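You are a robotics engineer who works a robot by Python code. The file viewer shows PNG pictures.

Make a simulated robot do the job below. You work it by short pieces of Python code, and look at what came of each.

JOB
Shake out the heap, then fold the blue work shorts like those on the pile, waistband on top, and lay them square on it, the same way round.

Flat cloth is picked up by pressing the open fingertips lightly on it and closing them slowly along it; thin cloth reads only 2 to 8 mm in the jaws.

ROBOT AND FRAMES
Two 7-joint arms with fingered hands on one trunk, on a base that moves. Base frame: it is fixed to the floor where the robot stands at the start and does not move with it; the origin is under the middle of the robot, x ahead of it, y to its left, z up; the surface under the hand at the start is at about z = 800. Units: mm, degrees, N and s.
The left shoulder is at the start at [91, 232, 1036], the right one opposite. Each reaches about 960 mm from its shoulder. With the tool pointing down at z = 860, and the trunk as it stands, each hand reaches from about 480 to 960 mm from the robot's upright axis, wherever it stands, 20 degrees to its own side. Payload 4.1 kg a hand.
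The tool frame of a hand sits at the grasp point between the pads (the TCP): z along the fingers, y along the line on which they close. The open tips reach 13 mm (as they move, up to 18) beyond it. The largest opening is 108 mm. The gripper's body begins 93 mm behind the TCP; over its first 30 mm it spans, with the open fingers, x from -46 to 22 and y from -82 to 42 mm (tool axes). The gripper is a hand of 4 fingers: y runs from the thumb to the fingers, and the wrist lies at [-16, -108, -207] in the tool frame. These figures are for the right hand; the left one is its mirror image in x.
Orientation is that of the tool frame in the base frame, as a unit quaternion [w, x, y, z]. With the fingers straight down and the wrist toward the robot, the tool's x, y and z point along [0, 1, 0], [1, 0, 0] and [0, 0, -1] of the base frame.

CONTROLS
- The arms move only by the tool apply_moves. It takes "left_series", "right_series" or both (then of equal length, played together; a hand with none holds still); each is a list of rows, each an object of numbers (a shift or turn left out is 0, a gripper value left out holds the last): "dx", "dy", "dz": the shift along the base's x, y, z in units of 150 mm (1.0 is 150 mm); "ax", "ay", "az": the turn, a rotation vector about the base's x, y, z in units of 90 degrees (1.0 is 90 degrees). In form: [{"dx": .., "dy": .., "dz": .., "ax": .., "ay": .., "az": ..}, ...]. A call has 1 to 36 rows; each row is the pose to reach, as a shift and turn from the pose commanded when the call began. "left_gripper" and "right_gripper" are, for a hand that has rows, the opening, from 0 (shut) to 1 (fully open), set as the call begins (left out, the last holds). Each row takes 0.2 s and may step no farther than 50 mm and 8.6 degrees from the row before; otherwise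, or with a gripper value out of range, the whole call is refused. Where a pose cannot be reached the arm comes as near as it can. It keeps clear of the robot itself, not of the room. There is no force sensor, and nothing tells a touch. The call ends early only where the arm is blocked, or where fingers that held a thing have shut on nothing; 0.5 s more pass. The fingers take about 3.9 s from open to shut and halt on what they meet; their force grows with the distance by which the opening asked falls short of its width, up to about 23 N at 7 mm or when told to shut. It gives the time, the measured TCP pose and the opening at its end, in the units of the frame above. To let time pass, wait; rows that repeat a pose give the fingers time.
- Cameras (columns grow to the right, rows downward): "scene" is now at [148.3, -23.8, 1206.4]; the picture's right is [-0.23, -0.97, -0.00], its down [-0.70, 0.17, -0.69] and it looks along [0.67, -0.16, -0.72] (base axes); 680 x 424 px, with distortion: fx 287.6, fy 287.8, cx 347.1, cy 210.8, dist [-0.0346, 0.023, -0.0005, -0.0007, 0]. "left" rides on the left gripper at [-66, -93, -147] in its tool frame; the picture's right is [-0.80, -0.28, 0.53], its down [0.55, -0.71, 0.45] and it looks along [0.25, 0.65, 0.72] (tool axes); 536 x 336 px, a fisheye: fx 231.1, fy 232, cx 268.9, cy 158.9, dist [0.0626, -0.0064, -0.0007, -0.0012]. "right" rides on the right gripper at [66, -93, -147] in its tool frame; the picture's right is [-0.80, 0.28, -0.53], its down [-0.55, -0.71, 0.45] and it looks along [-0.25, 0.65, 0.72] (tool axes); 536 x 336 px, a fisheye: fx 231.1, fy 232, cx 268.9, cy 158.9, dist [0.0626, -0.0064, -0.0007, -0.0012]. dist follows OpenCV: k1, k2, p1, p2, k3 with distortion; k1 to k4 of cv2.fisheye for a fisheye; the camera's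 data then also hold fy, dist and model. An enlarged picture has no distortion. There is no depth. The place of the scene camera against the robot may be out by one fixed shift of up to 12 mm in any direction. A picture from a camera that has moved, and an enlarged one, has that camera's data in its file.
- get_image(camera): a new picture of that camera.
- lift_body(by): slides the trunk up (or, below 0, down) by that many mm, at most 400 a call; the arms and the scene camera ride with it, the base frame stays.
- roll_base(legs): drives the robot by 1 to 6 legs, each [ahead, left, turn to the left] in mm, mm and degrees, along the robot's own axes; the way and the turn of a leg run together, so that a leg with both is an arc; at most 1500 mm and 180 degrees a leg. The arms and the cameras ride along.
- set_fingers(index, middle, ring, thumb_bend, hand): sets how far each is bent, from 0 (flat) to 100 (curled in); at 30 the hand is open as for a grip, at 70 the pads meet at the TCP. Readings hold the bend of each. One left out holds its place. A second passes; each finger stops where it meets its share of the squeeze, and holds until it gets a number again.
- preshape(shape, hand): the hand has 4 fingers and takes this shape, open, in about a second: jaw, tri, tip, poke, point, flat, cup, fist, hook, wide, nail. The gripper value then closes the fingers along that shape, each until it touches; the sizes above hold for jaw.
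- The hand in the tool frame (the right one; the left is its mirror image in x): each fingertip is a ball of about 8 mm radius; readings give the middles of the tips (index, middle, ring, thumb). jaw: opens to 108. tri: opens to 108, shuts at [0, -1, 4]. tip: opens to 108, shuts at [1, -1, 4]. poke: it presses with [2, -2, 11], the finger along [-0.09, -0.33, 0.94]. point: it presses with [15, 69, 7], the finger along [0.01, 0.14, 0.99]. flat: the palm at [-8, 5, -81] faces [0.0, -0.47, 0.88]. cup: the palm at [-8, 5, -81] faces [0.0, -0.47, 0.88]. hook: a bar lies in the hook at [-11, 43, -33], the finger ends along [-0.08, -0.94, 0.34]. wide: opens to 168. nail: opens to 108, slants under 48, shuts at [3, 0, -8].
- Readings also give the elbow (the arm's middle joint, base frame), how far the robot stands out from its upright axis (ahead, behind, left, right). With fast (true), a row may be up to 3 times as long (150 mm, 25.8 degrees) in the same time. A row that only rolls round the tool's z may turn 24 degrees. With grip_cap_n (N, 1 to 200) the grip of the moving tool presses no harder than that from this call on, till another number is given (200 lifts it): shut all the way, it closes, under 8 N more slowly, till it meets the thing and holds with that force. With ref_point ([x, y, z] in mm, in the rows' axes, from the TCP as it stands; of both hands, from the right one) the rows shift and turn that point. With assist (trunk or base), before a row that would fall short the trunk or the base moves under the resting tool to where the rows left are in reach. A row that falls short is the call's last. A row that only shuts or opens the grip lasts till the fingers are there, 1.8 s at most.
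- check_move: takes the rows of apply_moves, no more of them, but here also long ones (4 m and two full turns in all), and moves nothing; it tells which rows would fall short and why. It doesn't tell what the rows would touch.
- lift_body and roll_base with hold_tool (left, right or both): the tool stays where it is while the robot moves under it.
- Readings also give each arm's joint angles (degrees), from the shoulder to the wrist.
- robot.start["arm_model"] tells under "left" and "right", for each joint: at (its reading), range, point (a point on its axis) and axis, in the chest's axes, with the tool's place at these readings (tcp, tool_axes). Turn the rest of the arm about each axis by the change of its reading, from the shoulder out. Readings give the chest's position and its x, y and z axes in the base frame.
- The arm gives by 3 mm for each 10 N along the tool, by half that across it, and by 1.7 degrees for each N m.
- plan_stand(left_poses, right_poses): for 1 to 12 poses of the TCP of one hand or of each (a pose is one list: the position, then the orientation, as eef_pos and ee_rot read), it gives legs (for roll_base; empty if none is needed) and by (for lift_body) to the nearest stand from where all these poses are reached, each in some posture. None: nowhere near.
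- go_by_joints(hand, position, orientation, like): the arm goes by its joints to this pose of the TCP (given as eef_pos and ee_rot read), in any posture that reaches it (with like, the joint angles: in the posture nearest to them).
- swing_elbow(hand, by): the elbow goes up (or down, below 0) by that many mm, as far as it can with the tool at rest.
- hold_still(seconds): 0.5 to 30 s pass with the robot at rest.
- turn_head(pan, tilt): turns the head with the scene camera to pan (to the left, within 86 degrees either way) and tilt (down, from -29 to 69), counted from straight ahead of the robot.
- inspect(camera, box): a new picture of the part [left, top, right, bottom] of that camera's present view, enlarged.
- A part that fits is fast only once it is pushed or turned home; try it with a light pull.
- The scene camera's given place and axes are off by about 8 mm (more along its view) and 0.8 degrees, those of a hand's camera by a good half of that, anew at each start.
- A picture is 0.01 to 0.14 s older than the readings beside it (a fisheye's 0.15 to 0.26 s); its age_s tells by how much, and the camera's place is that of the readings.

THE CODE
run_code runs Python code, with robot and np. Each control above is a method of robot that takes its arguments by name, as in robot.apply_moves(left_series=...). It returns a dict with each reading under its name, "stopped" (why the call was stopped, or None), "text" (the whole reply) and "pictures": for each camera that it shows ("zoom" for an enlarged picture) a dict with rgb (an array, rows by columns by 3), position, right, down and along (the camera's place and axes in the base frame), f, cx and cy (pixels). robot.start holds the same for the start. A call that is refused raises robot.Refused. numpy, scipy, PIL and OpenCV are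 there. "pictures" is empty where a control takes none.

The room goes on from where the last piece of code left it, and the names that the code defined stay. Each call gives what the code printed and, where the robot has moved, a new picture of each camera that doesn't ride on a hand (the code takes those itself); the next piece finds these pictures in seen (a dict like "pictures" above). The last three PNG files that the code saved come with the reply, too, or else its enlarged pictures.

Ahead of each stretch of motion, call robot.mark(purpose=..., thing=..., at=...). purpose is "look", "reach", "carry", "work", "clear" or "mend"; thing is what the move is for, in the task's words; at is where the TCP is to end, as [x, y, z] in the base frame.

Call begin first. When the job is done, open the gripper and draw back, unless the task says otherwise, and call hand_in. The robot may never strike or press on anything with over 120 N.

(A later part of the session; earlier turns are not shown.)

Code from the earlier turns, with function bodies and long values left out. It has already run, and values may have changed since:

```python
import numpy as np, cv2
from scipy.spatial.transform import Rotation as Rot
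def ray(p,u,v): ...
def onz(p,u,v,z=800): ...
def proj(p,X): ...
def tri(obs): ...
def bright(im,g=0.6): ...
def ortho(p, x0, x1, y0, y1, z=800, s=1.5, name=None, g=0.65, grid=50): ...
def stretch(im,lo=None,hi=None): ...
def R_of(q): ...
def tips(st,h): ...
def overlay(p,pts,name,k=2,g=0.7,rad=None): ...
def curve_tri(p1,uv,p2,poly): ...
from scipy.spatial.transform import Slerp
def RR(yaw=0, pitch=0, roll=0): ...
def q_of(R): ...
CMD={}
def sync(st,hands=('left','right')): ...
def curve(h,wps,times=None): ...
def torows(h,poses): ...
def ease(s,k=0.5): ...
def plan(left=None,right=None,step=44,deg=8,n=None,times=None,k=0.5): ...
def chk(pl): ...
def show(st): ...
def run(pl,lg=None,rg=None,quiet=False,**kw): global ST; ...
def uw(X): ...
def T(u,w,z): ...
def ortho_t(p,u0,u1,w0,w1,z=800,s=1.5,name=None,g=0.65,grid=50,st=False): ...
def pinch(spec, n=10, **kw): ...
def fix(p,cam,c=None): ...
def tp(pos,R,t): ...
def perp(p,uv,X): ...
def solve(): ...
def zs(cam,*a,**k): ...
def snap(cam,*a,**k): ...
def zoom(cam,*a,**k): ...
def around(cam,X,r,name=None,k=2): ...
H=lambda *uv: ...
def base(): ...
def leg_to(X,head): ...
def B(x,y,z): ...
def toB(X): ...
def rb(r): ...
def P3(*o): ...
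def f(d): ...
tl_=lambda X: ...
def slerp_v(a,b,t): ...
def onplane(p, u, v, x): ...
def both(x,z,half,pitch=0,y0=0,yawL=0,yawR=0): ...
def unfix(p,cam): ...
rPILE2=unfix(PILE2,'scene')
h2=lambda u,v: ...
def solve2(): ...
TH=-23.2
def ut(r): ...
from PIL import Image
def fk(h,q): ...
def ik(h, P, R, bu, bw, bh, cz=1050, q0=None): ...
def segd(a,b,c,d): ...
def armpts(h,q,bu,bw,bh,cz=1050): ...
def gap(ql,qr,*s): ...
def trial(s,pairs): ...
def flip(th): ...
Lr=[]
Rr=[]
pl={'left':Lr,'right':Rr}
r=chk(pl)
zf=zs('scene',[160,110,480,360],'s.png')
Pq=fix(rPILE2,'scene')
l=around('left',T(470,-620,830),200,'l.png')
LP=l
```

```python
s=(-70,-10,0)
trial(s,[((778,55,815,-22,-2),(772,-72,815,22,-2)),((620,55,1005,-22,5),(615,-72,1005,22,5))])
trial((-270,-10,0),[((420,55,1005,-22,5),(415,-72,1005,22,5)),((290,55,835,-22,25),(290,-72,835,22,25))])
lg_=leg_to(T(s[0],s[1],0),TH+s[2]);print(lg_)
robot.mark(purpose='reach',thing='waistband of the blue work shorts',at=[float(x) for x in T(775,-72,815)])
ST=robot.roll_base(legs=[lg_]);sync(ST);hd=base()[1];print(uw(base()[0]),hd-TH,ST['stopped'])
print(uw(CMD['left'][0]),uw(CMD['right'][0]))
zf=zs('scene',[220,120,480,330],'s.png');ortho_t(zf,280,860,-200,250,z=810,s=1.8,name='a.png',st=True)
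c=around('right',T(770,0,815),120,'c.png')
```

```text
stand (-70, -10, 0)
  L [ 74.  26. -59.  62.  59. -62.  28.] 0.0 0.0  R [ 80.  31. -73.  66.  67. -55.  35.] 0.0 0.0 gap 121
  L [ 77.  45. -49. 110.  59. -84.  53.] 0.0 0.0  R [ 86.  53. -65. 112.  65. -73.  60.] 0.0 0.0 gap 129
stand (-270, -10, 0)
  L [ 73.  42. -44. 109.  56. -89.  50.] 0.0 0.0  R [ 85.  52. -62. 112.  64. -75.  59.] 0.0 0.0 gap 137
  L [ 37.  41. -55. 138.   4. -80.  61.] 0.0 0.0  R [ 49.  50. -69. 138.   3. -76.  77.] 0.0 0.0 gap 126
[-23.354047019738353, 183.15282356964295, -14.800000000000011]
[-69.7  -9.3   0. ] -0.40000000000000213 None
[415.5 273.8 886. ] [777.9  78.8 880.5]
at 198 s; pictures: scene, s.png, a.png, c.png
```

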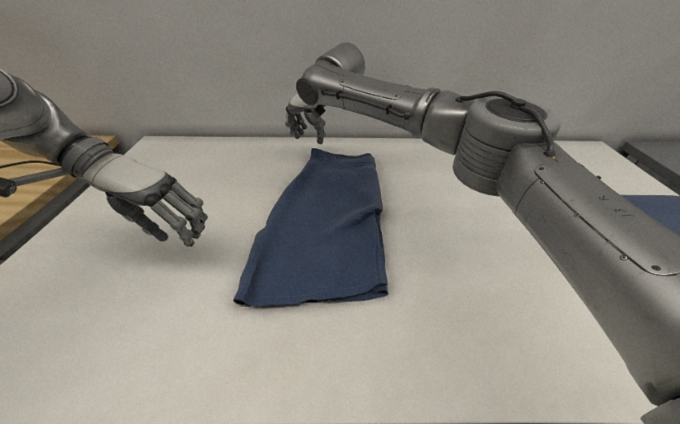

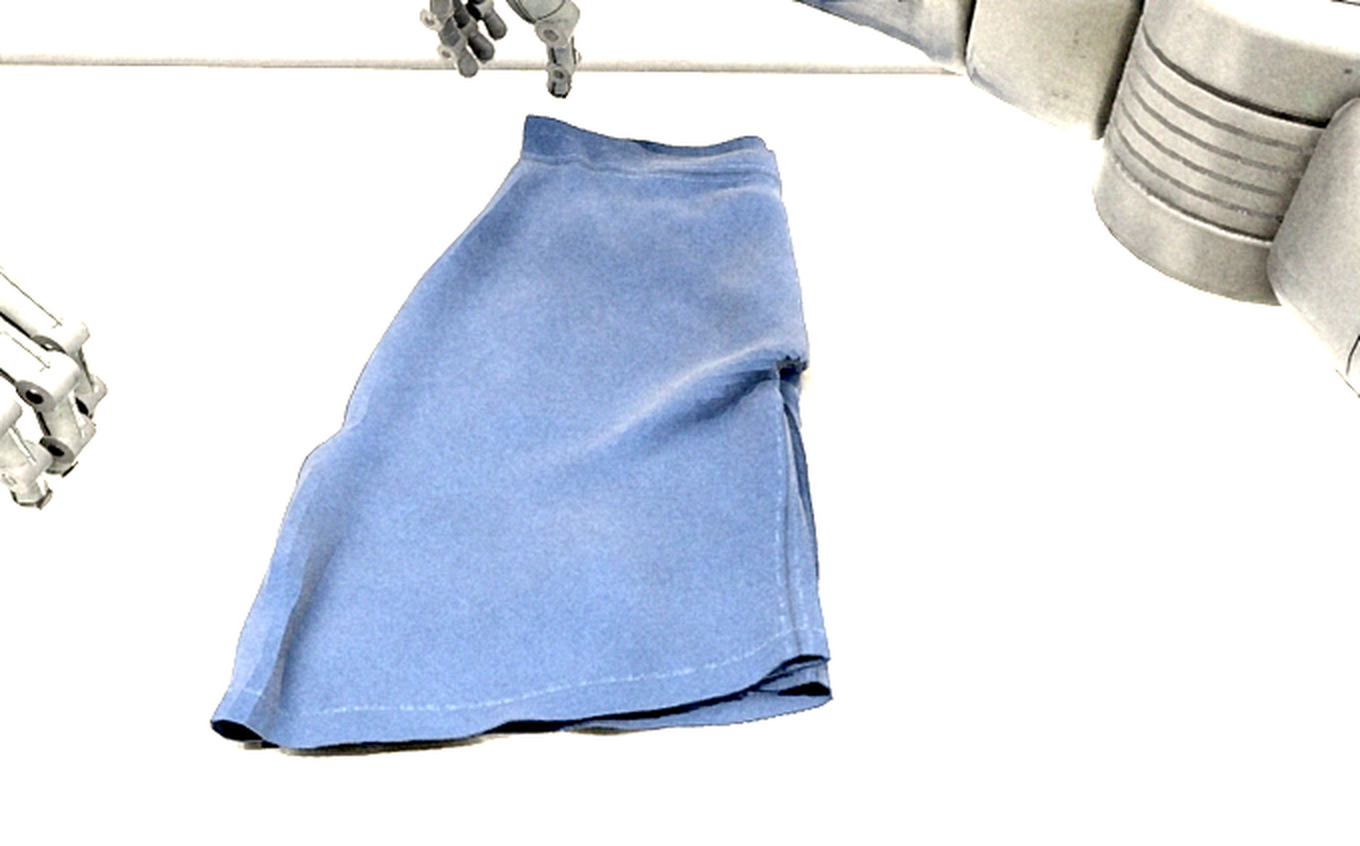

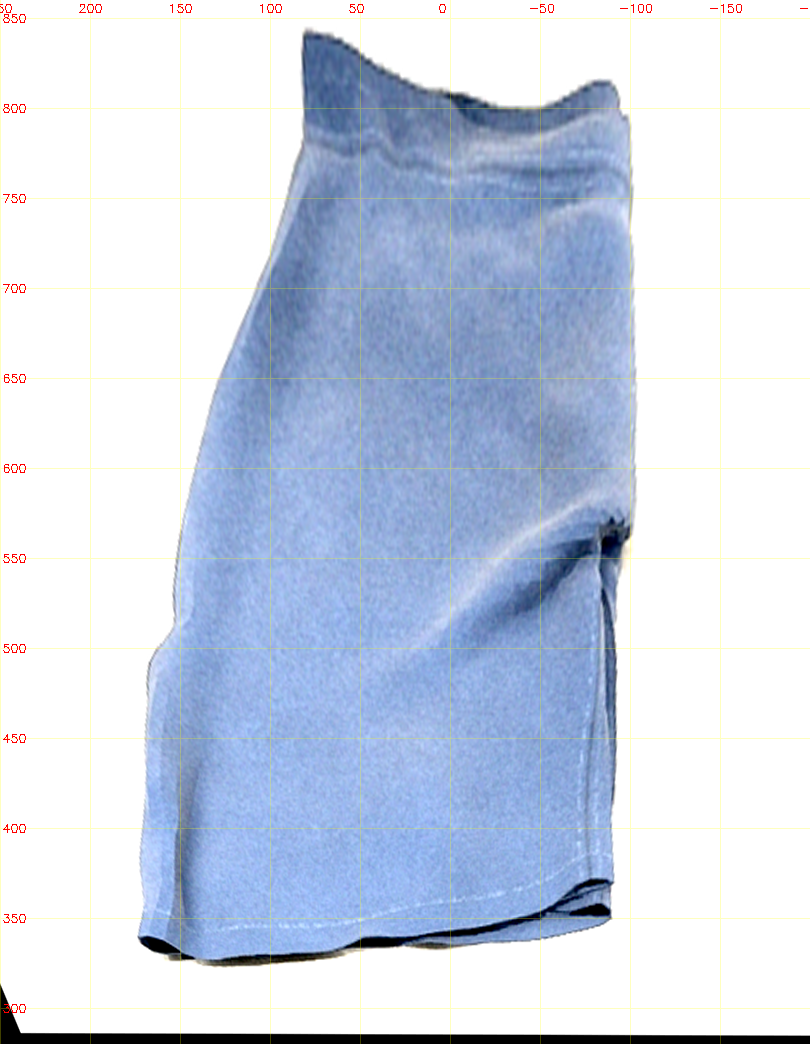

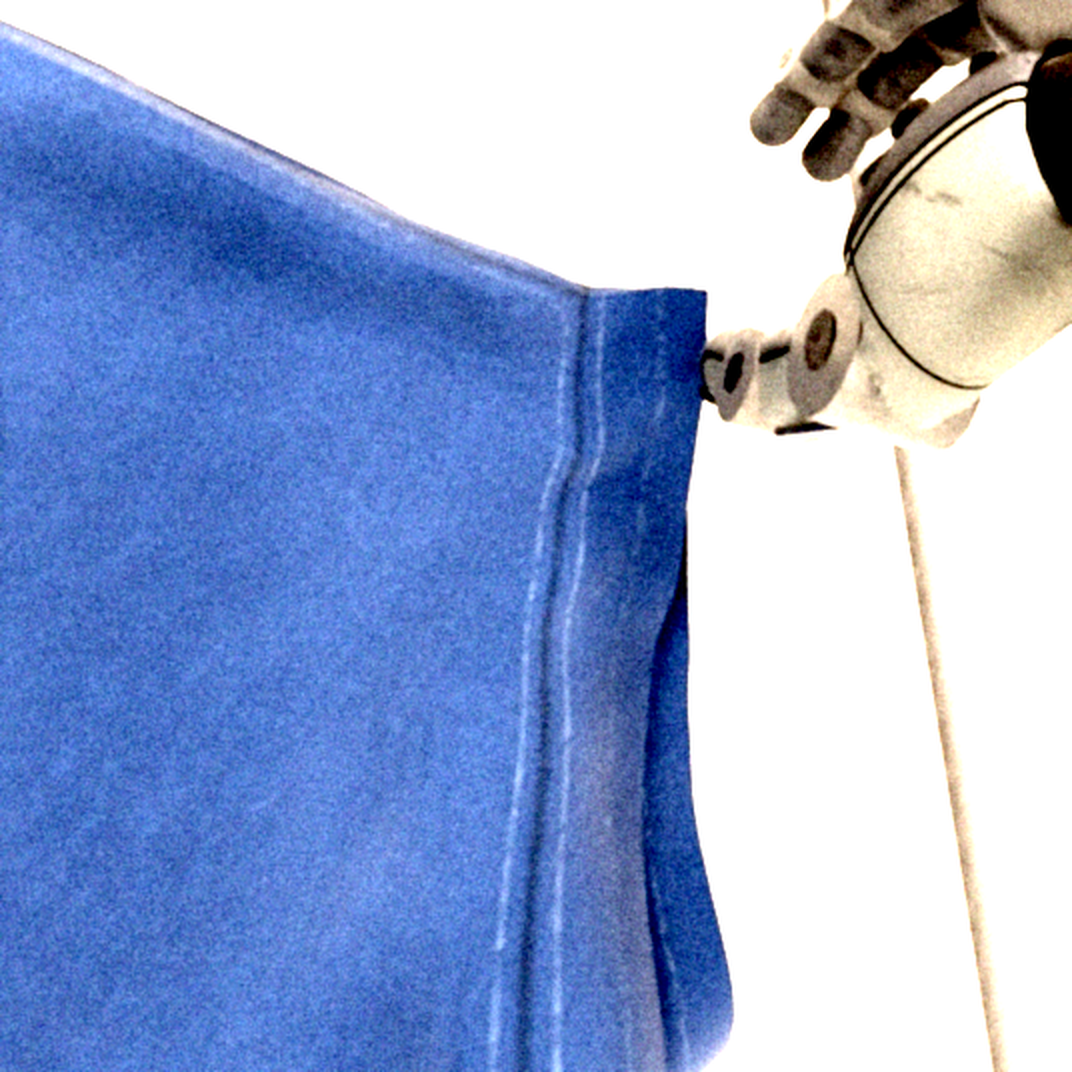

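```python
print('left corner',ut(tri([(c,*H(705,291)),(zf,*H(528,116))])))
print('left junction',ut(tri([(c,*H(583,292)),(zf,*H(521,160))])))
top_c=np.array([(705,291),(702,380),(690,480),(687,560),(688,700),(692,800),(710,890),(728,970),(732,1020),(715,1060)])/2
for uv in [(545,117),(580,128),(620,138),(660,143),(700,146),(730,140),(757,137)]: print('top',ut(curve_tri(zf,H(*uv),c,top_c)))
seam_c=np.array([(583,292),(578,400),(575,465),(560,505),(548,600),(543,720),(530,860),(524,1000),(525,1070)])/2
for uv in [(545,160),(600,167),(650,172),(700,169),(750,169)]: print('seam',ut(curve_tri(zf,H(*uv),c,seam_c)))
for yw in (15,22,28):
    pl=plan(left=[(T(640,160,900),RR(TH-45,8)),(T(778,55,862),RR(TH-yw,-2))],right=[(T(772,-30,885),RR(TH+45,0,-6)),(T(772,-72,862),RR(TH+yw,-2))]);chk(pl)
```

```text
left corner ([798.1, 73.4, 833.7], [1.3, 1.3])
left junction ([767.3, 76.5, 816.9], [1.8, 1.8])
top ([795.6, 62.8, 834.7], [0.2, 0.2])
top ([801.2, 38.6, 822.8], [0.0, 0.0])
top ([802.2, 10.4, 814.3], [0.1, 0.1])
top ([801.2, -18.7, 811.2], [0.2, 0.2])
top ([802.5, -47.4, 808.0], [0.1, 0.1])
top ([801.4, -68.9, 813.8], [0.1, 0.1])
top ([803.6, -88.5, 815.2], [0.0, 0.0])
seam ([764.6, 61.7, 818.9], [0.4, 0.4])
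seam ([757.9, 23.3, 817.8], [0.1, 0.1])
seam ([753.1, -11.5, 817.3], [0.3, 0.3])
seam ([743.4, -45.1, 826.1], [0.1, 0.1])
seam ([752.0, -76.4, 816.9], [4.9, 4.9])
14 rows: every row is in reach
left fingertips at the last pose, as now bent (base frame): [[757.0, -281.0, 856.0], [768.0, -266.0, 856.0], [780.0, -252.0, 860.0], [713.0, -231.0, 859.0]]
right fingertips at the last pose, as now bent (base frame): [[714.0, -364.0, 857.0], [711.0, -383.0, 857.0], [709.0, -400.0, 861.0], [648.0, -367.0, 860.0]]
14 rows: every row is in reach
left fingertips at the last pose, as now bent (base frame): [[753.0, -283.0, 856.0], [767.0, -269.0, 856.0], [780.0, -257.0, 860.0], [716.0, -228.0, 859.0]]
right fingertips at the last pose, as now bent (base frame): [[713.0, -360.0, 857.0], [713.0, -379.0, 857.0], [713.0, -396.0, 861.0], [648.0, -371.0, 860.0]]
14 rows: every row is in reach
left fingertips at the last pose, as now bent (base frame): [[750.0, -284.0, 856.0], [765.0, -272.0, 856.0], [779.0, -261.0, 860.0], [719.0, -226.0, 859.0]]
right fingertips at the last pose, as now bent (base frame): [[712.0, -357.0, 857.0], [714.0, -376.0, 857.0], [715.0, -393.0, 861.0], [649.0, -374.0, 860.0]]
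at 198 s; pictures: scene
```

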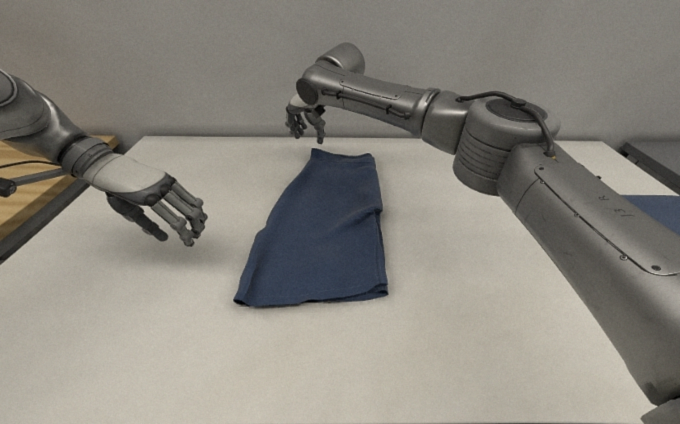

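```python
RL=RR(TH-24,-4);RRt=RR(TH+24,-4)
pl=plan(left=[(T(640,165,905),RR(TH-48,6)),(T(786,47,868),RL)],right=[(T(782,-25,888),RR(TH+45,0,-6)),(T(787,-62,868),RRt)]);r=chk(pl)
assert 'every row' in r['text']
run(pl,lg=0.68,rg=0.68)
print([uw(t).round(0) for t in tips(ST,'left')]);print([uw(t).round(0) for t in tips(ST,'right')])
a=zs('scene',[260,20,440,200],'a.png')
l=around('left',T(780,20,815),75,'l.png');c=around('right',T(780,-40,815),75,'c.png')
```

```text
14 rows: every row is in reach
left fingertips at the last pose, as now bent (base frame): [[756.0, -294.0, 861.0], [770.0, -281.0, 861.0], [784.0, -269.0, 865.0], [721.0, -238.0, 866.0]]
right fingertips at the last pose, as now bent (base frame): [[730.0, -356.0, 862.0], [731.0, -375.0, 862.0], [731.0, -392.0, 866.0], [666.0, -369.0, 867.0]]
t 202.0 stopped None base [-67.8, 18.8, -23.6] chest z 1042.4
  left [741.5, -264.0, 867.2] err [ 0.5  2.4 -0.8] rot err 0.2 open 71.9 bend [43.0, 43.0, 43.0, 44.0] 
     tips [[-8.5, 43.6, 3.9], [9.5, 43.7, 3.9], [27.6, 45.0, -0.3], [4.6, -44.0, 2.2]] 
     q [85.0, 28.1, -67.4, 57.6, 72.6, -62.6, 24.7] elb [477.0, 91.0, 1054.0]
  right [699.1, -365.7, 868.0] err [0.2 1.3 0. ] rot err 0.3 open 74.2 bend [43.0, 43.0, 43.0, 42.0] 
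     tips [[9.1, 43.7, 4.6], [-9.8, 44.5, 4.3], [-27.8, 43.9, -0.1], [-4.4, -45.1, 2.3]] 
     q [88.4, 27.3, -74.0, 55.5, 78.7, -59.0, 24.3] elb [258.0, -415.0, 1072.0]
[array([822.,  24., 860.]), array([829.,  40., 860.]), array([838.,  56., 864.]), array([747.,  72., 868.])]
[array([822., -35., 860.]), array([831., -52., 861.]), array([838., -68., 865.]), array([747., -83., 869.])]
at 202 s; pictures: scene, a.png, l.png, c.png
```

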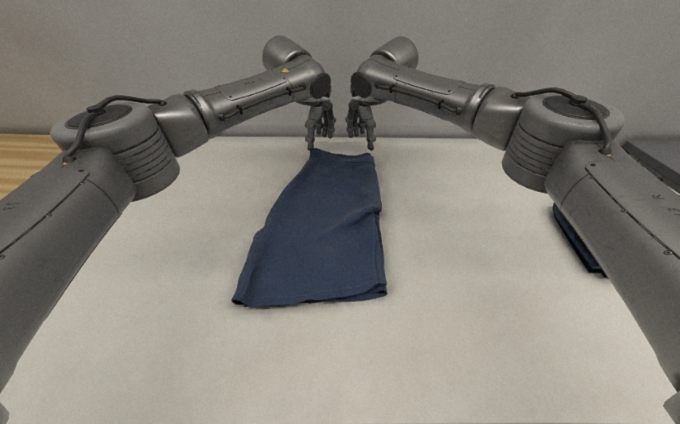

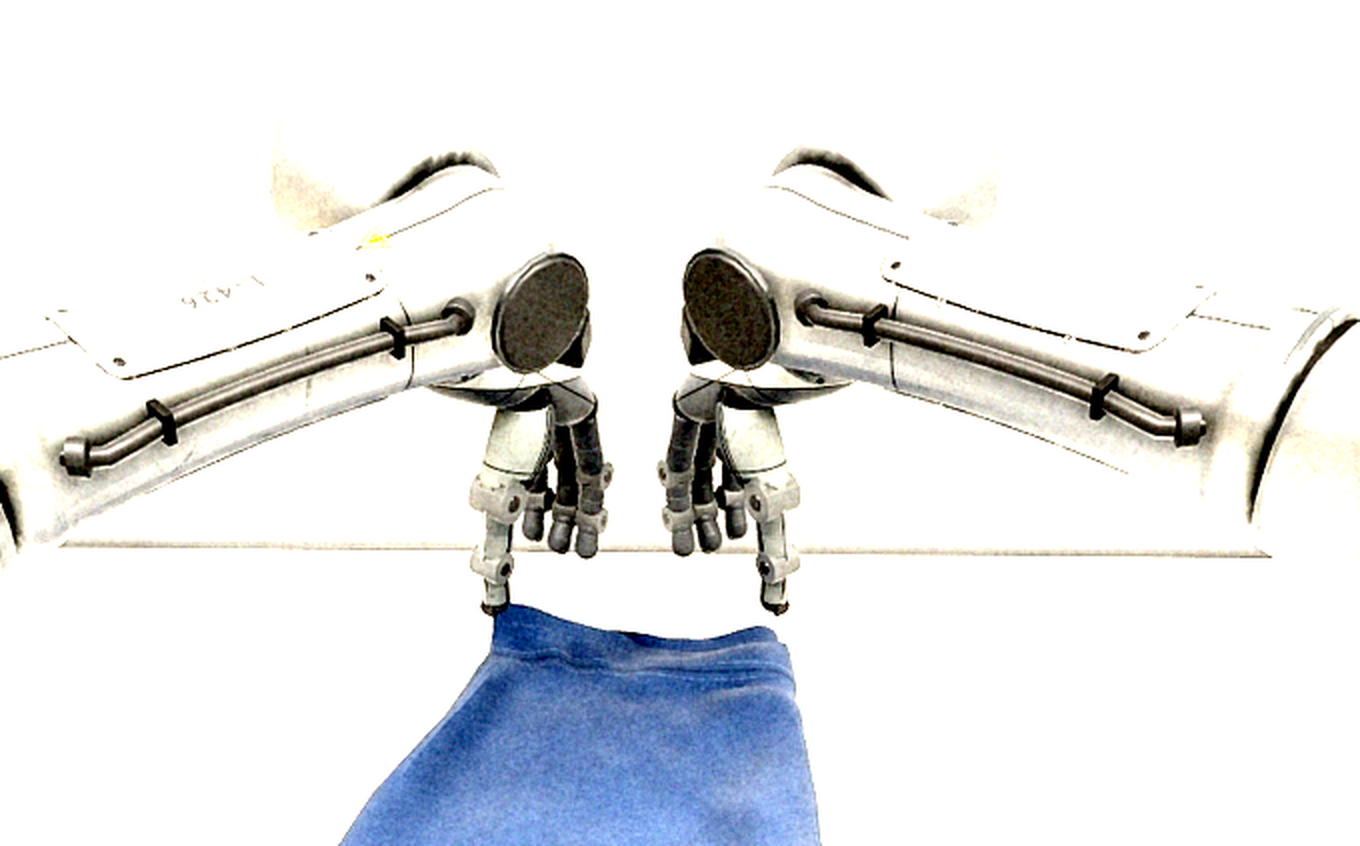

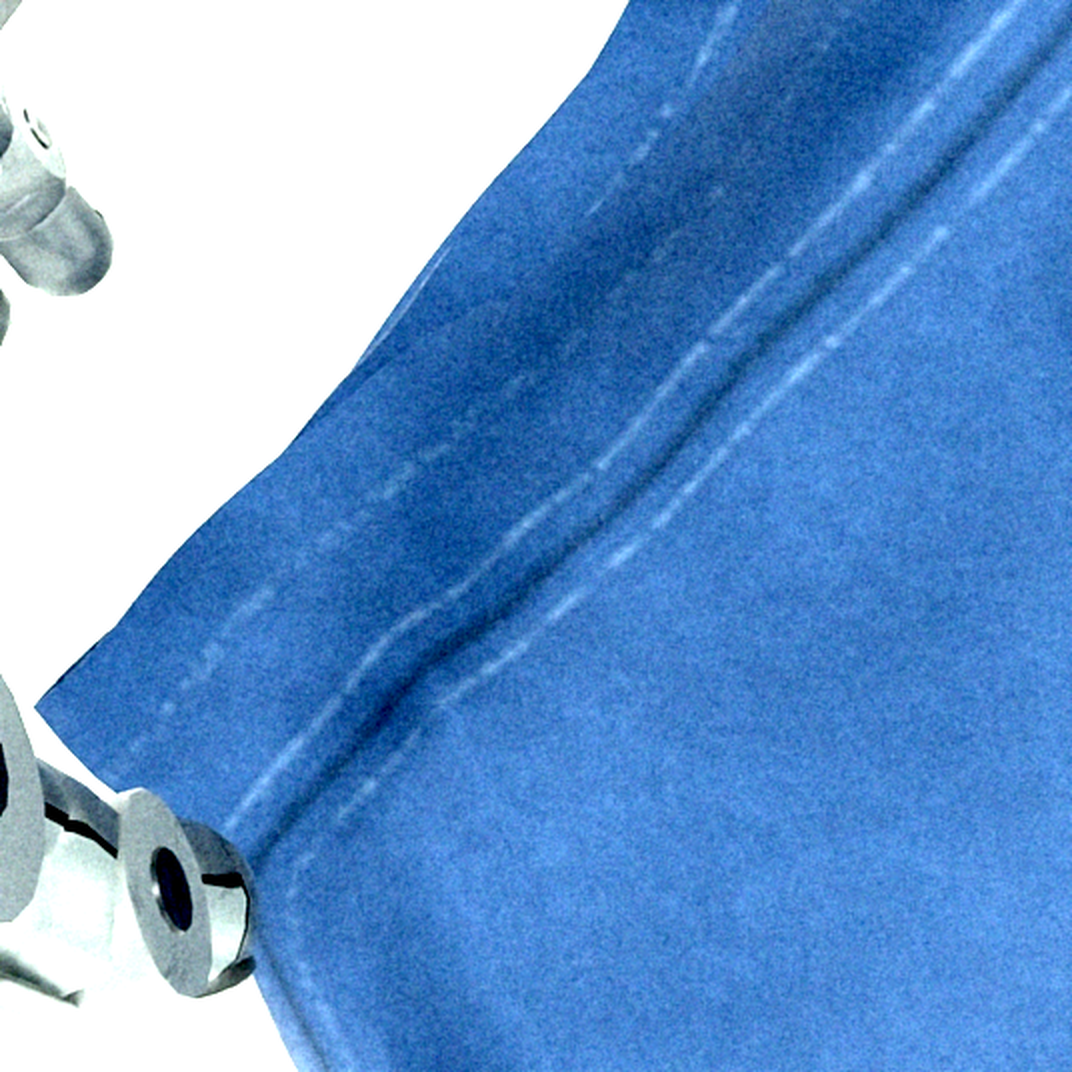

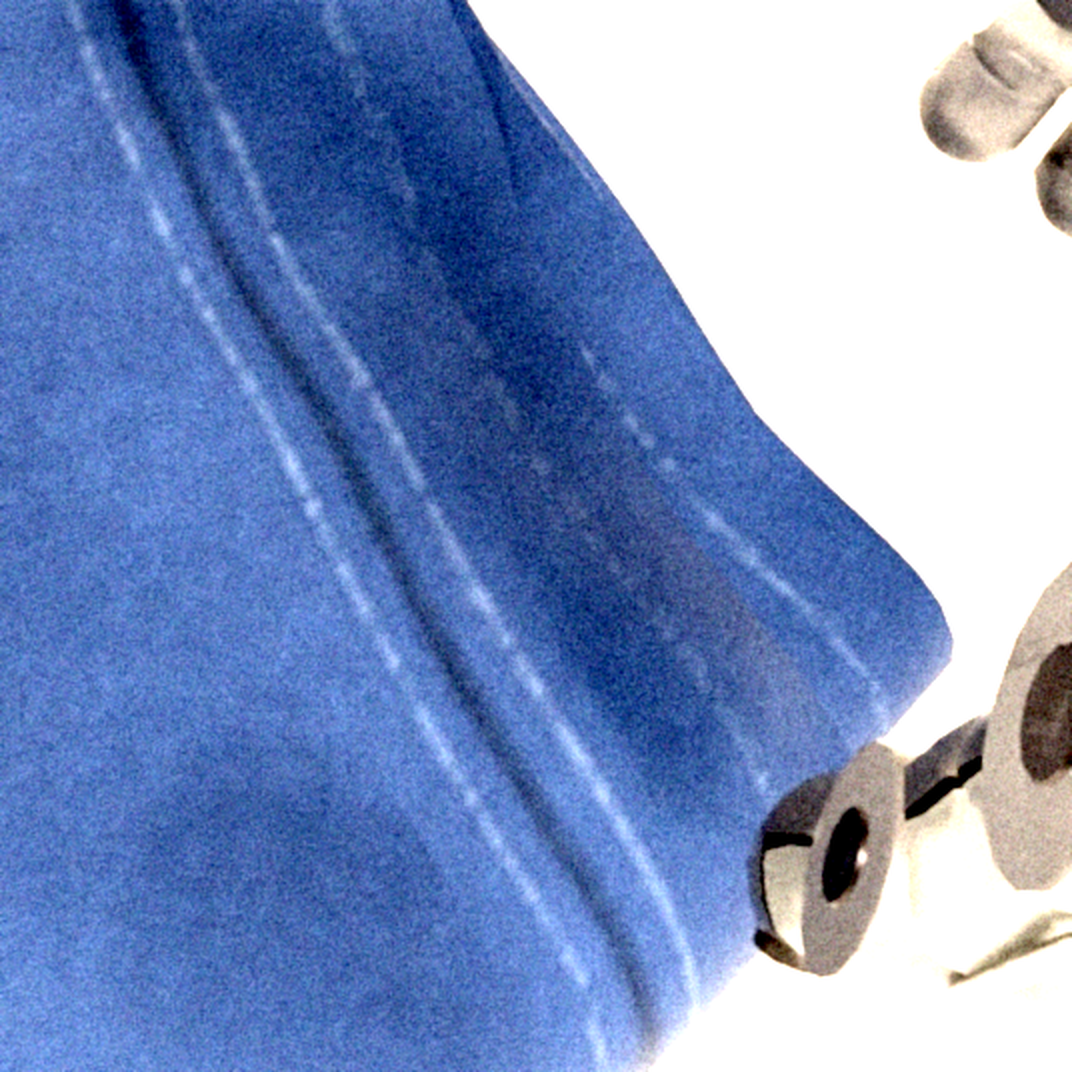

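```python
top_l=np.array([(35,707),(110,628),(180,548),(280,458),(355,370),(450,240),(520,150),(590,70),(630,0)])/2
for uv in [(470,5),(520,75),(600,180),(680,295),(750,405)]: print('edge',ut(curve_tri(c,H(*uv),l,top_l)))
seam_l=np.array([(255,865),(330,775),(420,675),(520,598),(620,505),(720,395),(830,285),(940,175),(1070,25)])/2
for uv in [(125,10),(200,200),(290,360),(380,530),(450,670),(560,845)]: print('seam',ut(curve_tri(c,H(*uv),l,seam_l)))
print(uw(onz(l,*H(35,707),833)),uw(onz(c,*H(950,650),815)),uw(onz(c,*H(650,1050),818)))
```

```text
edge ([814.1, 22.7, 789.1], [0.0, 0.0])
edge ([824.7, 13.0, 769.9], [0.1, 0.1])
edge ([827.9, -8.1, 764.5], [0.0, 0.0])
edge ([815.1, -31.8, 786.0], [0.0, 0.0])
edge ([812.8, -51.4, 787.6], [0.0, 0.0])
seam ([769.2, 43.0, 794.1], [0.0, 0.0])
seam ([762.7, 15.7, 793.2], [0.1, 0.1])
seam ([762.0, -7.8, 786.6], [0.0, 0.0])
seam ([757.6, -33.1, 789.2], [0.1, 0.1])
seam ([751.4, -52.3, 798.3], [0.0, 0.0])
seam ([755.9, -81.4, 778.1], [0.1, 0.1])
[796.5  80.1 833. ] [799.8 -91.9 815. ] [738.6 -97.1 818. ]
at 202 s; pictures: none, as the robot has not moved
```

```python
run(plan(left=[(T(782,45,816.5),RL)],right=[(T(782,-62,816.5),RRt)],step=20),quiet=True)
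l0=around('left',T(780,30,815),75,'l0.png')
pinch({'left':(-18,815.5),'right':(-18,815.5)},n=14)
print([uw(t).round(0) for t in tips(ST,'left')]);print([uw(t).round(0) for t in tips(ST,'right')])
l=around('left',T(770,30,820),75,'l.png');c=around('right',T(770,-50,820),75,'c.png')
```

```text
t 206.8 stopped None base [-67.8, 18.8, -23.6] chest z 1043.7
  left [724.0, -252.4, 817.2] err [-0.3  1.1  1.7] rot err 0.1 open 0.0 bend [67.0, 71.0, 72.0, 65.0] 
     tips [[-8.9, 8.6, 6.5], [8.8, 2.2, 6.6], [27.1, 0.0, 0.4], [0.7, -19.1, 3.6]] 
     q [79.2, 30.5, -68.1, 65.7, 67.1, -60.4, 30.2] elb [482.0, 118.0, 1021.0]
  right [676.6, -363.0, 817.5] err [0.3 2.3 2. ] rot err 0.3 open 0.0 bend [71.0, 71.0, 71.0, 67.0] 
     tips [[8.2, 1.1, 4.1], [-10.1, 0.6, 4.0], [-27.3, 3.8, 0.9], [0.2, -13.6, 4.0]] 
     q [83.6, 30.8, -76.7, 64.8, 73.7, -55.3, 31.3] elb [241.0, -442.0, 1047.0]
[array([769.,  42., 810.]), array([770.,  61., 810.]), array([776.,  78., 817.]), array([748.,  62., 815.])]
[array([762., -59., 813.]), array([769., -76., 814.]), array([780., -90., 816.]), array([752., -73., 814.])]
at 208 s; pictures: scene, l0.png, l.png, c.png
```

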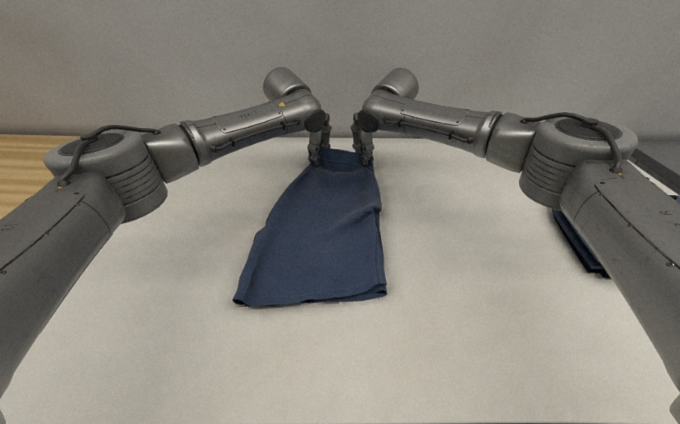

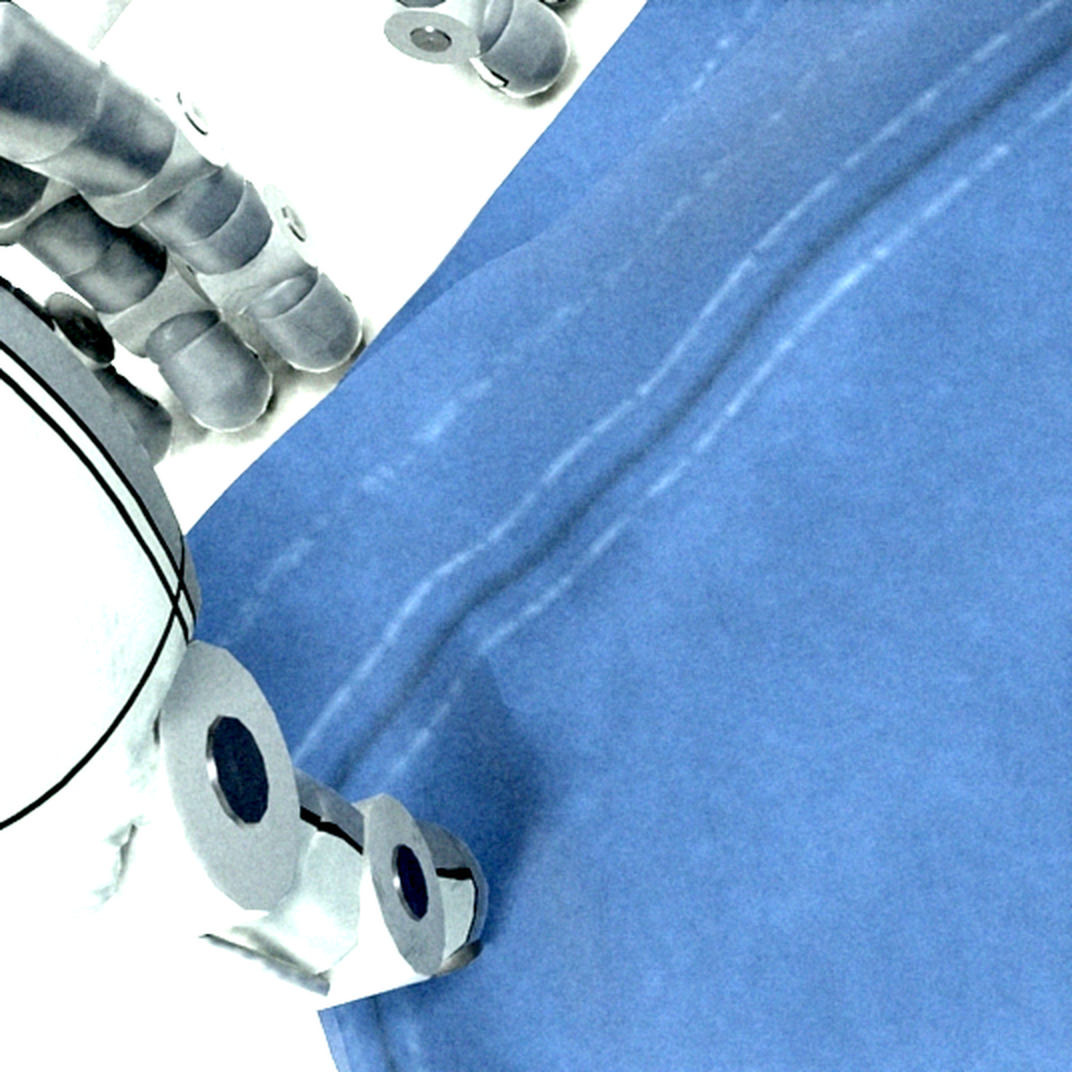

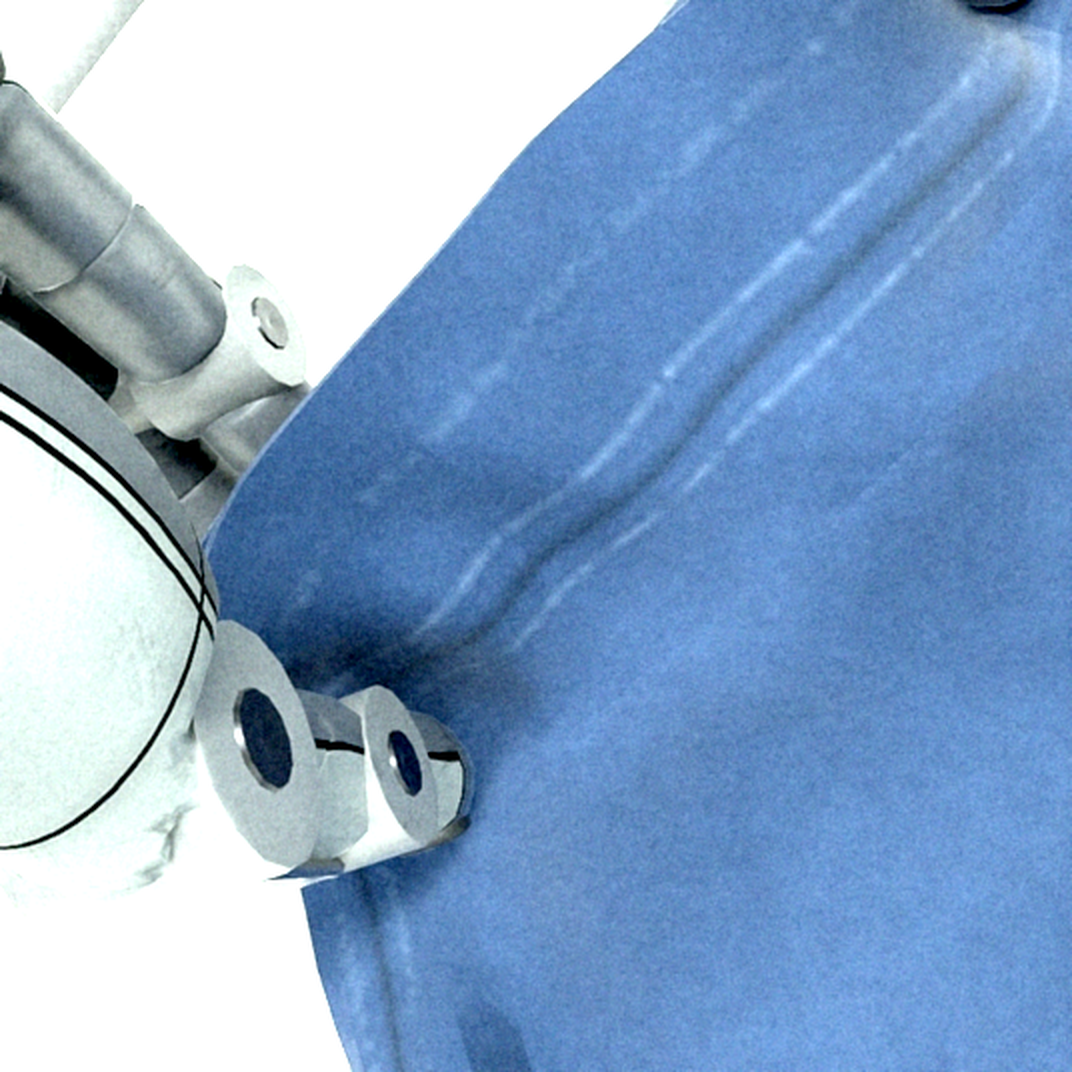

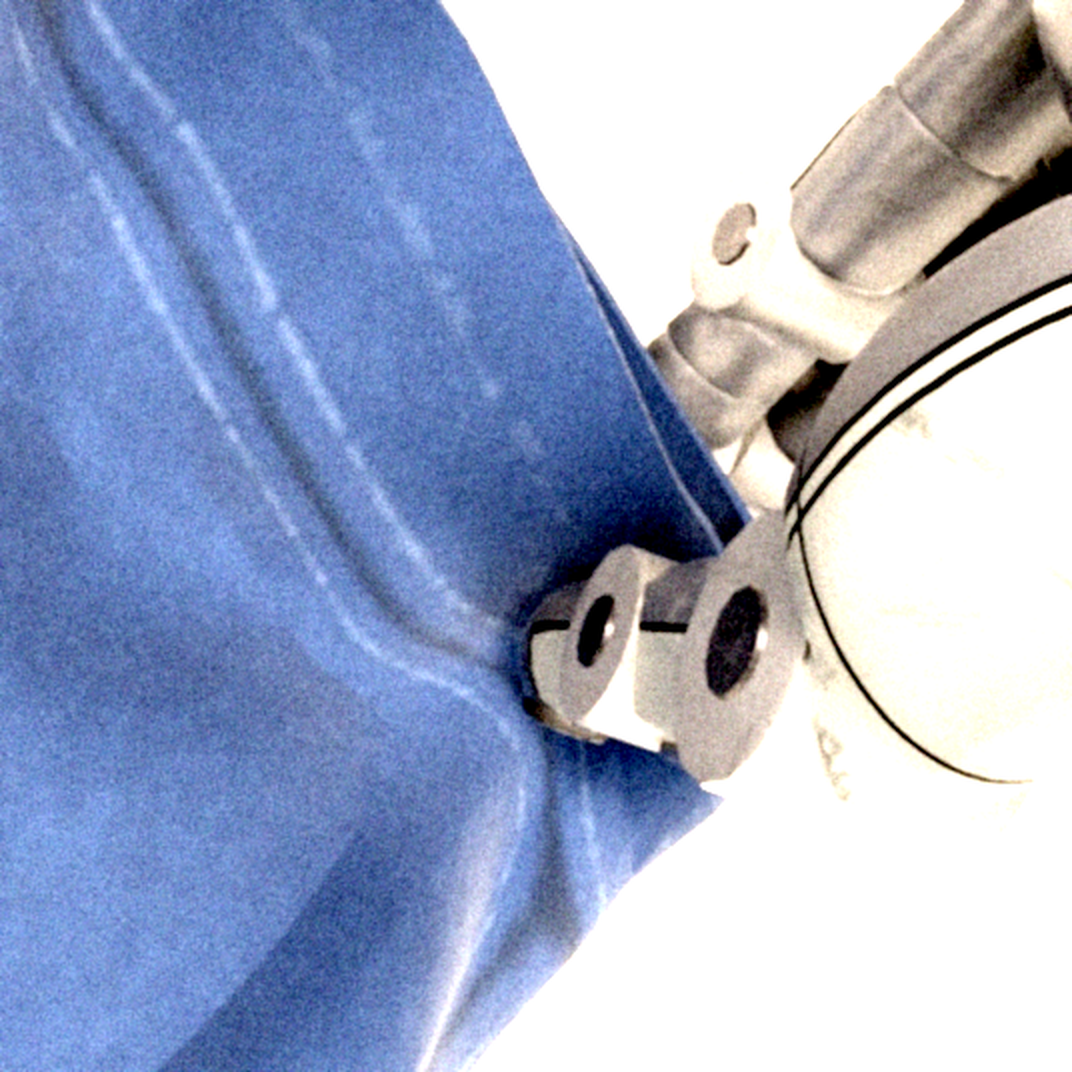

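```python
print(uw(CMD['left'][0]),uw(CMD['right'][0]))
def xf(th):
    t=np.radians(th);f=th/180
    u=536+229*np.cos(t);z=816+207*np.sin(t)
    return (T(u,52+2*f,z),RR(TH-24+4*f,-4+24*f)),(T(u,-69.5-2*f,z),RR(TH+24-4*f,-4+24*f))
N=9;ths=[60*ease((i+1)/N,0.5) for i in range(N)]
pl={'left':[xf(t)[0] for t in ths],'right':[xf(t)[1] for t in ths]}
r=chk(pl);assert 'every row' in r['text']
robot.mark(purpose='work',thing='blue work shorts: fold the waistband over the legs',at=[float(x) for x in T(302,-71,835)])
run(pl)
zf=zs('scene',[220,60,480,330],'s.png')
l=snap('left','l.png',2);c=snap('right','c.png',2)
```

```text
[765.6  52.3 815.5] [765.6 -69.3 815.5]
9 rows: every row is in reach
left fingertips at the last pose, as now bent (base frame): [[614.0, -215.0, 991.0], [626.0, -203.0, 990.0], [638.0, -187.0, 994.0], [609.0, -196.0, 990.0]]
right fingertips at the last pose, as now bent (base frame): [[573.0, -310.0, 991.0], [570.0, -331.0, 991.0], [572.0, -346.0, 994.0], [559.0, -319.0, 990.0]]
t 209.8 stopped None base [-67.8, 18.8, -23.6] chest z 1042.6
  left [618.2, -205.8, 994.3] err [-0.4  2.1 -1. ] rot err 0.2 open 0.0 bend [70.0, 70.0, 72.0, 67.0] 
     tips [[-8.6, 2.0, 4.9], [7.1, 4.3, 5.5], [27.1, 0.0, 0.4], [-0.3, -14.1, 3.1]] 
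     q [85.2, 48.9, -61.6, 103.6, 65.3, -73.7, 52.7] elb [490.0, 222.0, 1102.0]
  right [569.6, -319.0, 994.9] err [-0.7  1.8 -0.4] rot err 0.3 open 0.0 bend [70.0, 71.0, 72.0, 69.0] 
     tips [[9.1, 2.5, 3.8], [-11.7, -0.3, 3.8], [-27.7, 0.7, -0.3], [1.7, -10.4, 2.6]] 
     q [91.1, 50.6, -70.1, 103.4, 68.3, -67.3, 54.9] elb [161.0, -521.0, 1135.0]
at 210 s; pictures: scene, s.png, l.png, c.png
```

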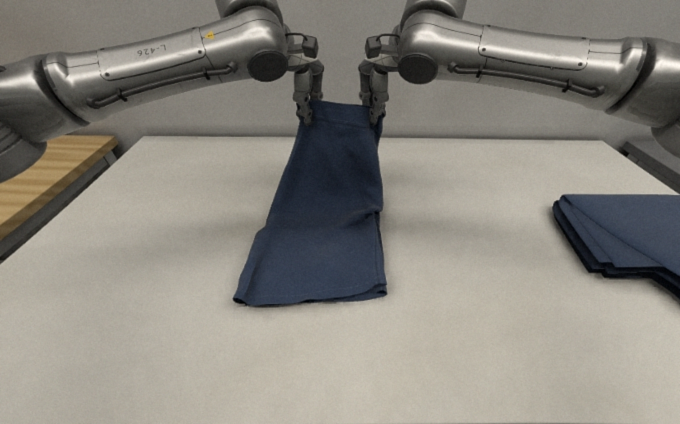

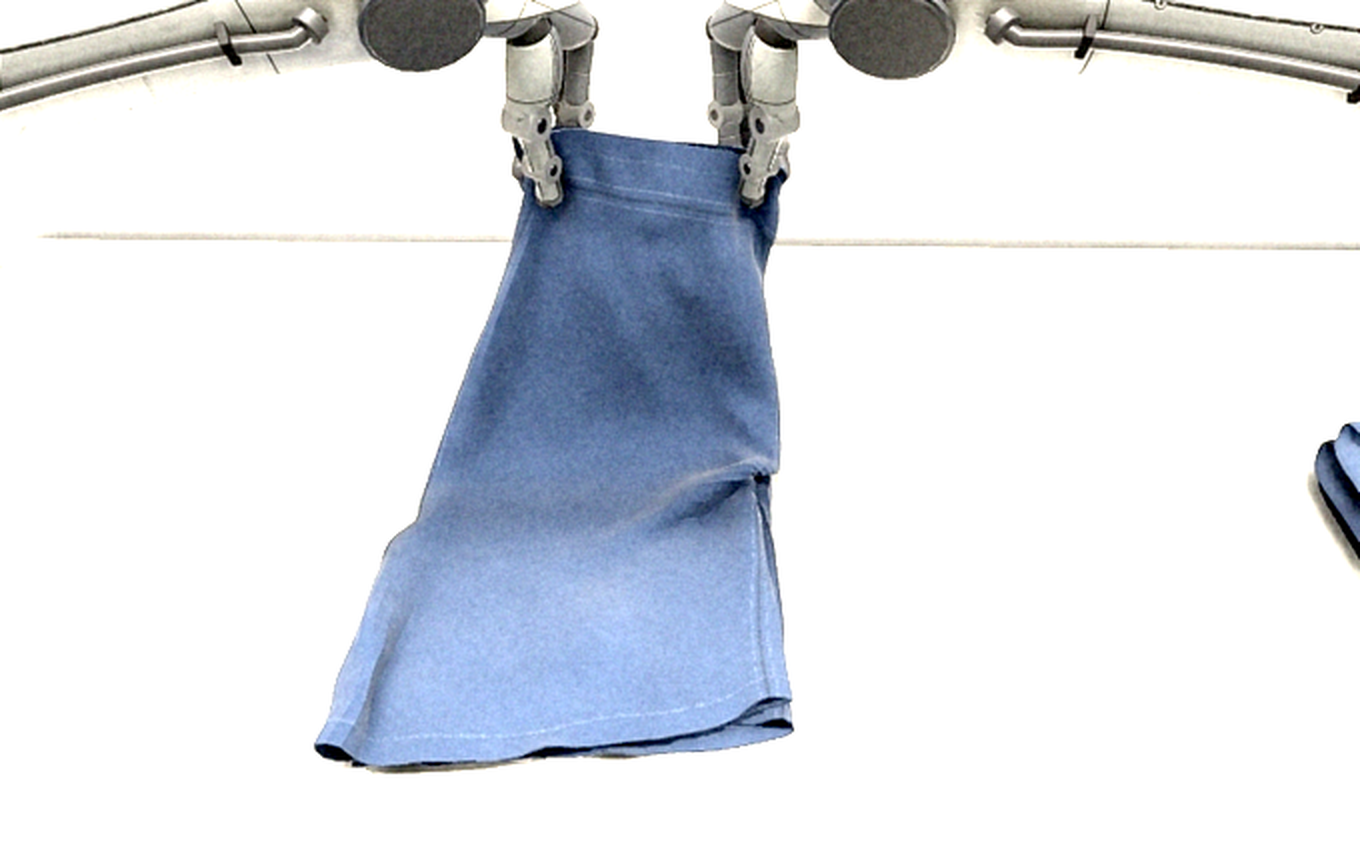

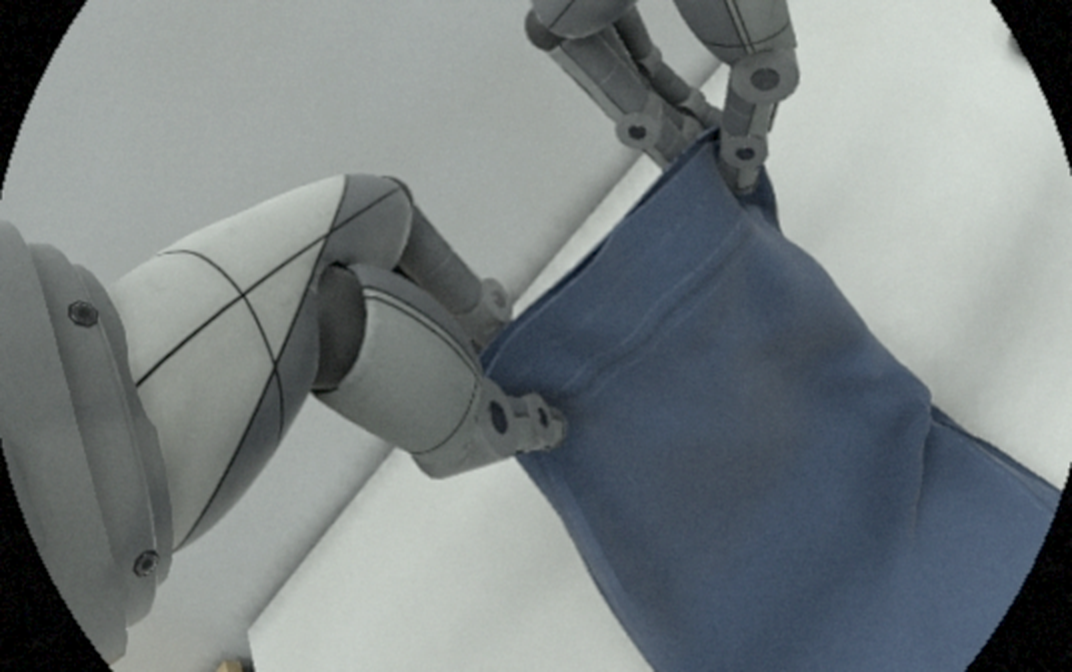

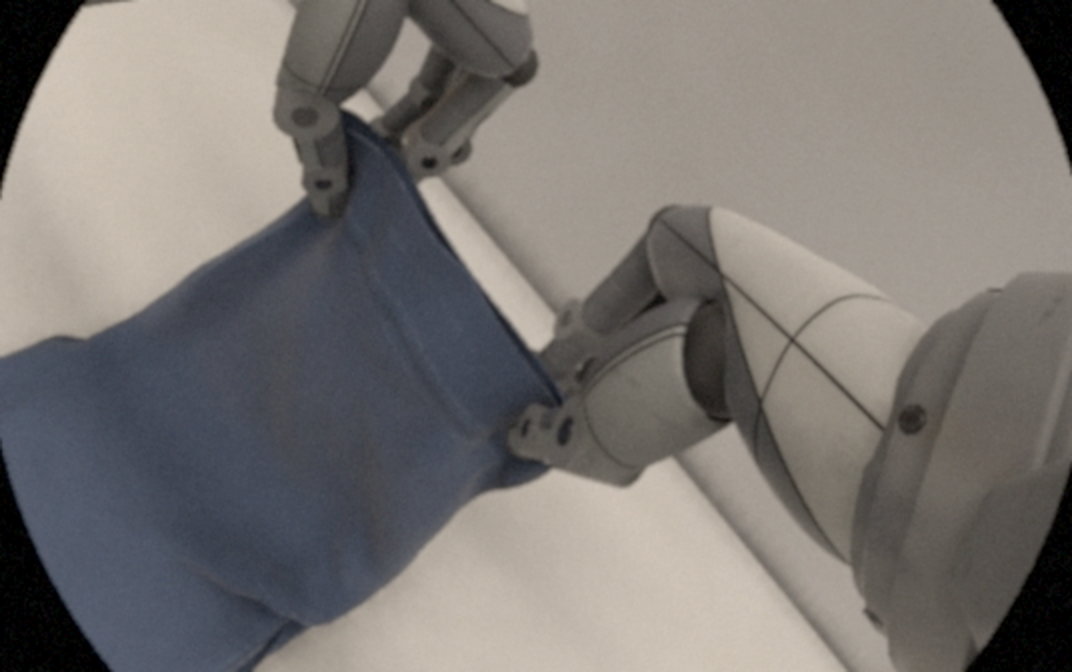

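```python
ST=robot.roll_base(legs=[[-225,0,0]]);sync(ST);hd=base()[1];print(uw(base()[0]),hd-TH,ST['stopped'])
print(uw(CMD['left'][0]),uw(CMD['right'][0]))
N=8;ths=[119+41*ease((i+1)/N,0.5) for i in range(N)]
pl={'left':[xf(t)[0] for t in ths],'right':[xf(t)[1] for t in ths]}
# blend the lean in smoothly
for h in pl:
    R0_=CMD[h][1];R1_=pl[h][-1][1];S=Slerp([0,1],Rot.concatenate([R0_,R1_]))
    pl[h]=[(p,S(ease((i+1)/N,0.5))) for i,(p,_) in enumerate(pl[h])]
r=chk(pl);assert 'every row' in r['text']
run(pl)
zf=zs('scene',[220,100,480,330],'s.png')
l=snap('left','l.png',2);c=snap('right','c.png',2)
```

```text
[-297.6   -5.4    0. ] -0.40000000000000213 None
[422.5  55.1 993.8] [422.2 -68.2 994.7]
8 rows: every row is in reach
left fingertips at the last pose, as now bent (base frame): [[313.0, -86.0, 884.0], [325.0, -75.0, 883.0], [335.0, -57.0, 888.0], [307.0, -68.0, 879.0]]
right fingertips at the last pose, as now bent (base frame): [[272.0, -182.0, 884.0], [268.0, -203.0, 883.0], [267.0, -218.0, 887.0], [258.0, -190.0, 881.0]]
t 214.5 stopped None base [-275.6, 112.2, -23.6] chest z 1043.1
  left [314.7, -76.8, 886.9] err [-1.4  0.2  0.1] rot err 0.3 open 0.0 bend [69.0, 70.0, 72.0, 67.0] 
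     tips [[-8.6, 2.0, 4.9], [7.1, 4.3, 5.5], [27.1, 0.0, 0.4], [0.1, -12.6, 4.4]] 
     q [66.2, 53.2, -67.2, 131.5, 28.0, -75.1, 76.9] elb [270.0, 379.0, 1000.0]
  right [266.4, -191.1, 887.7] err [-0.4  0.8  0.9] rot err 0.2 open 0.0 bend [70.0, 71.0, 72.0, 69.0] 
     tips [[8.6, 3.6, 5.5], [-11.4, 0.0, 5.2], [-26.6, 0.4, 0.9], [1.7, -10.4, 2.6]] 
     q [72.1, 55.8, -74.4, 131.2, 28.1, -70.0, 81.4] elb [-102.0, -474.0, 1035.0]
at 215 s; pictures: scene, s.png, l.png, c.png
```

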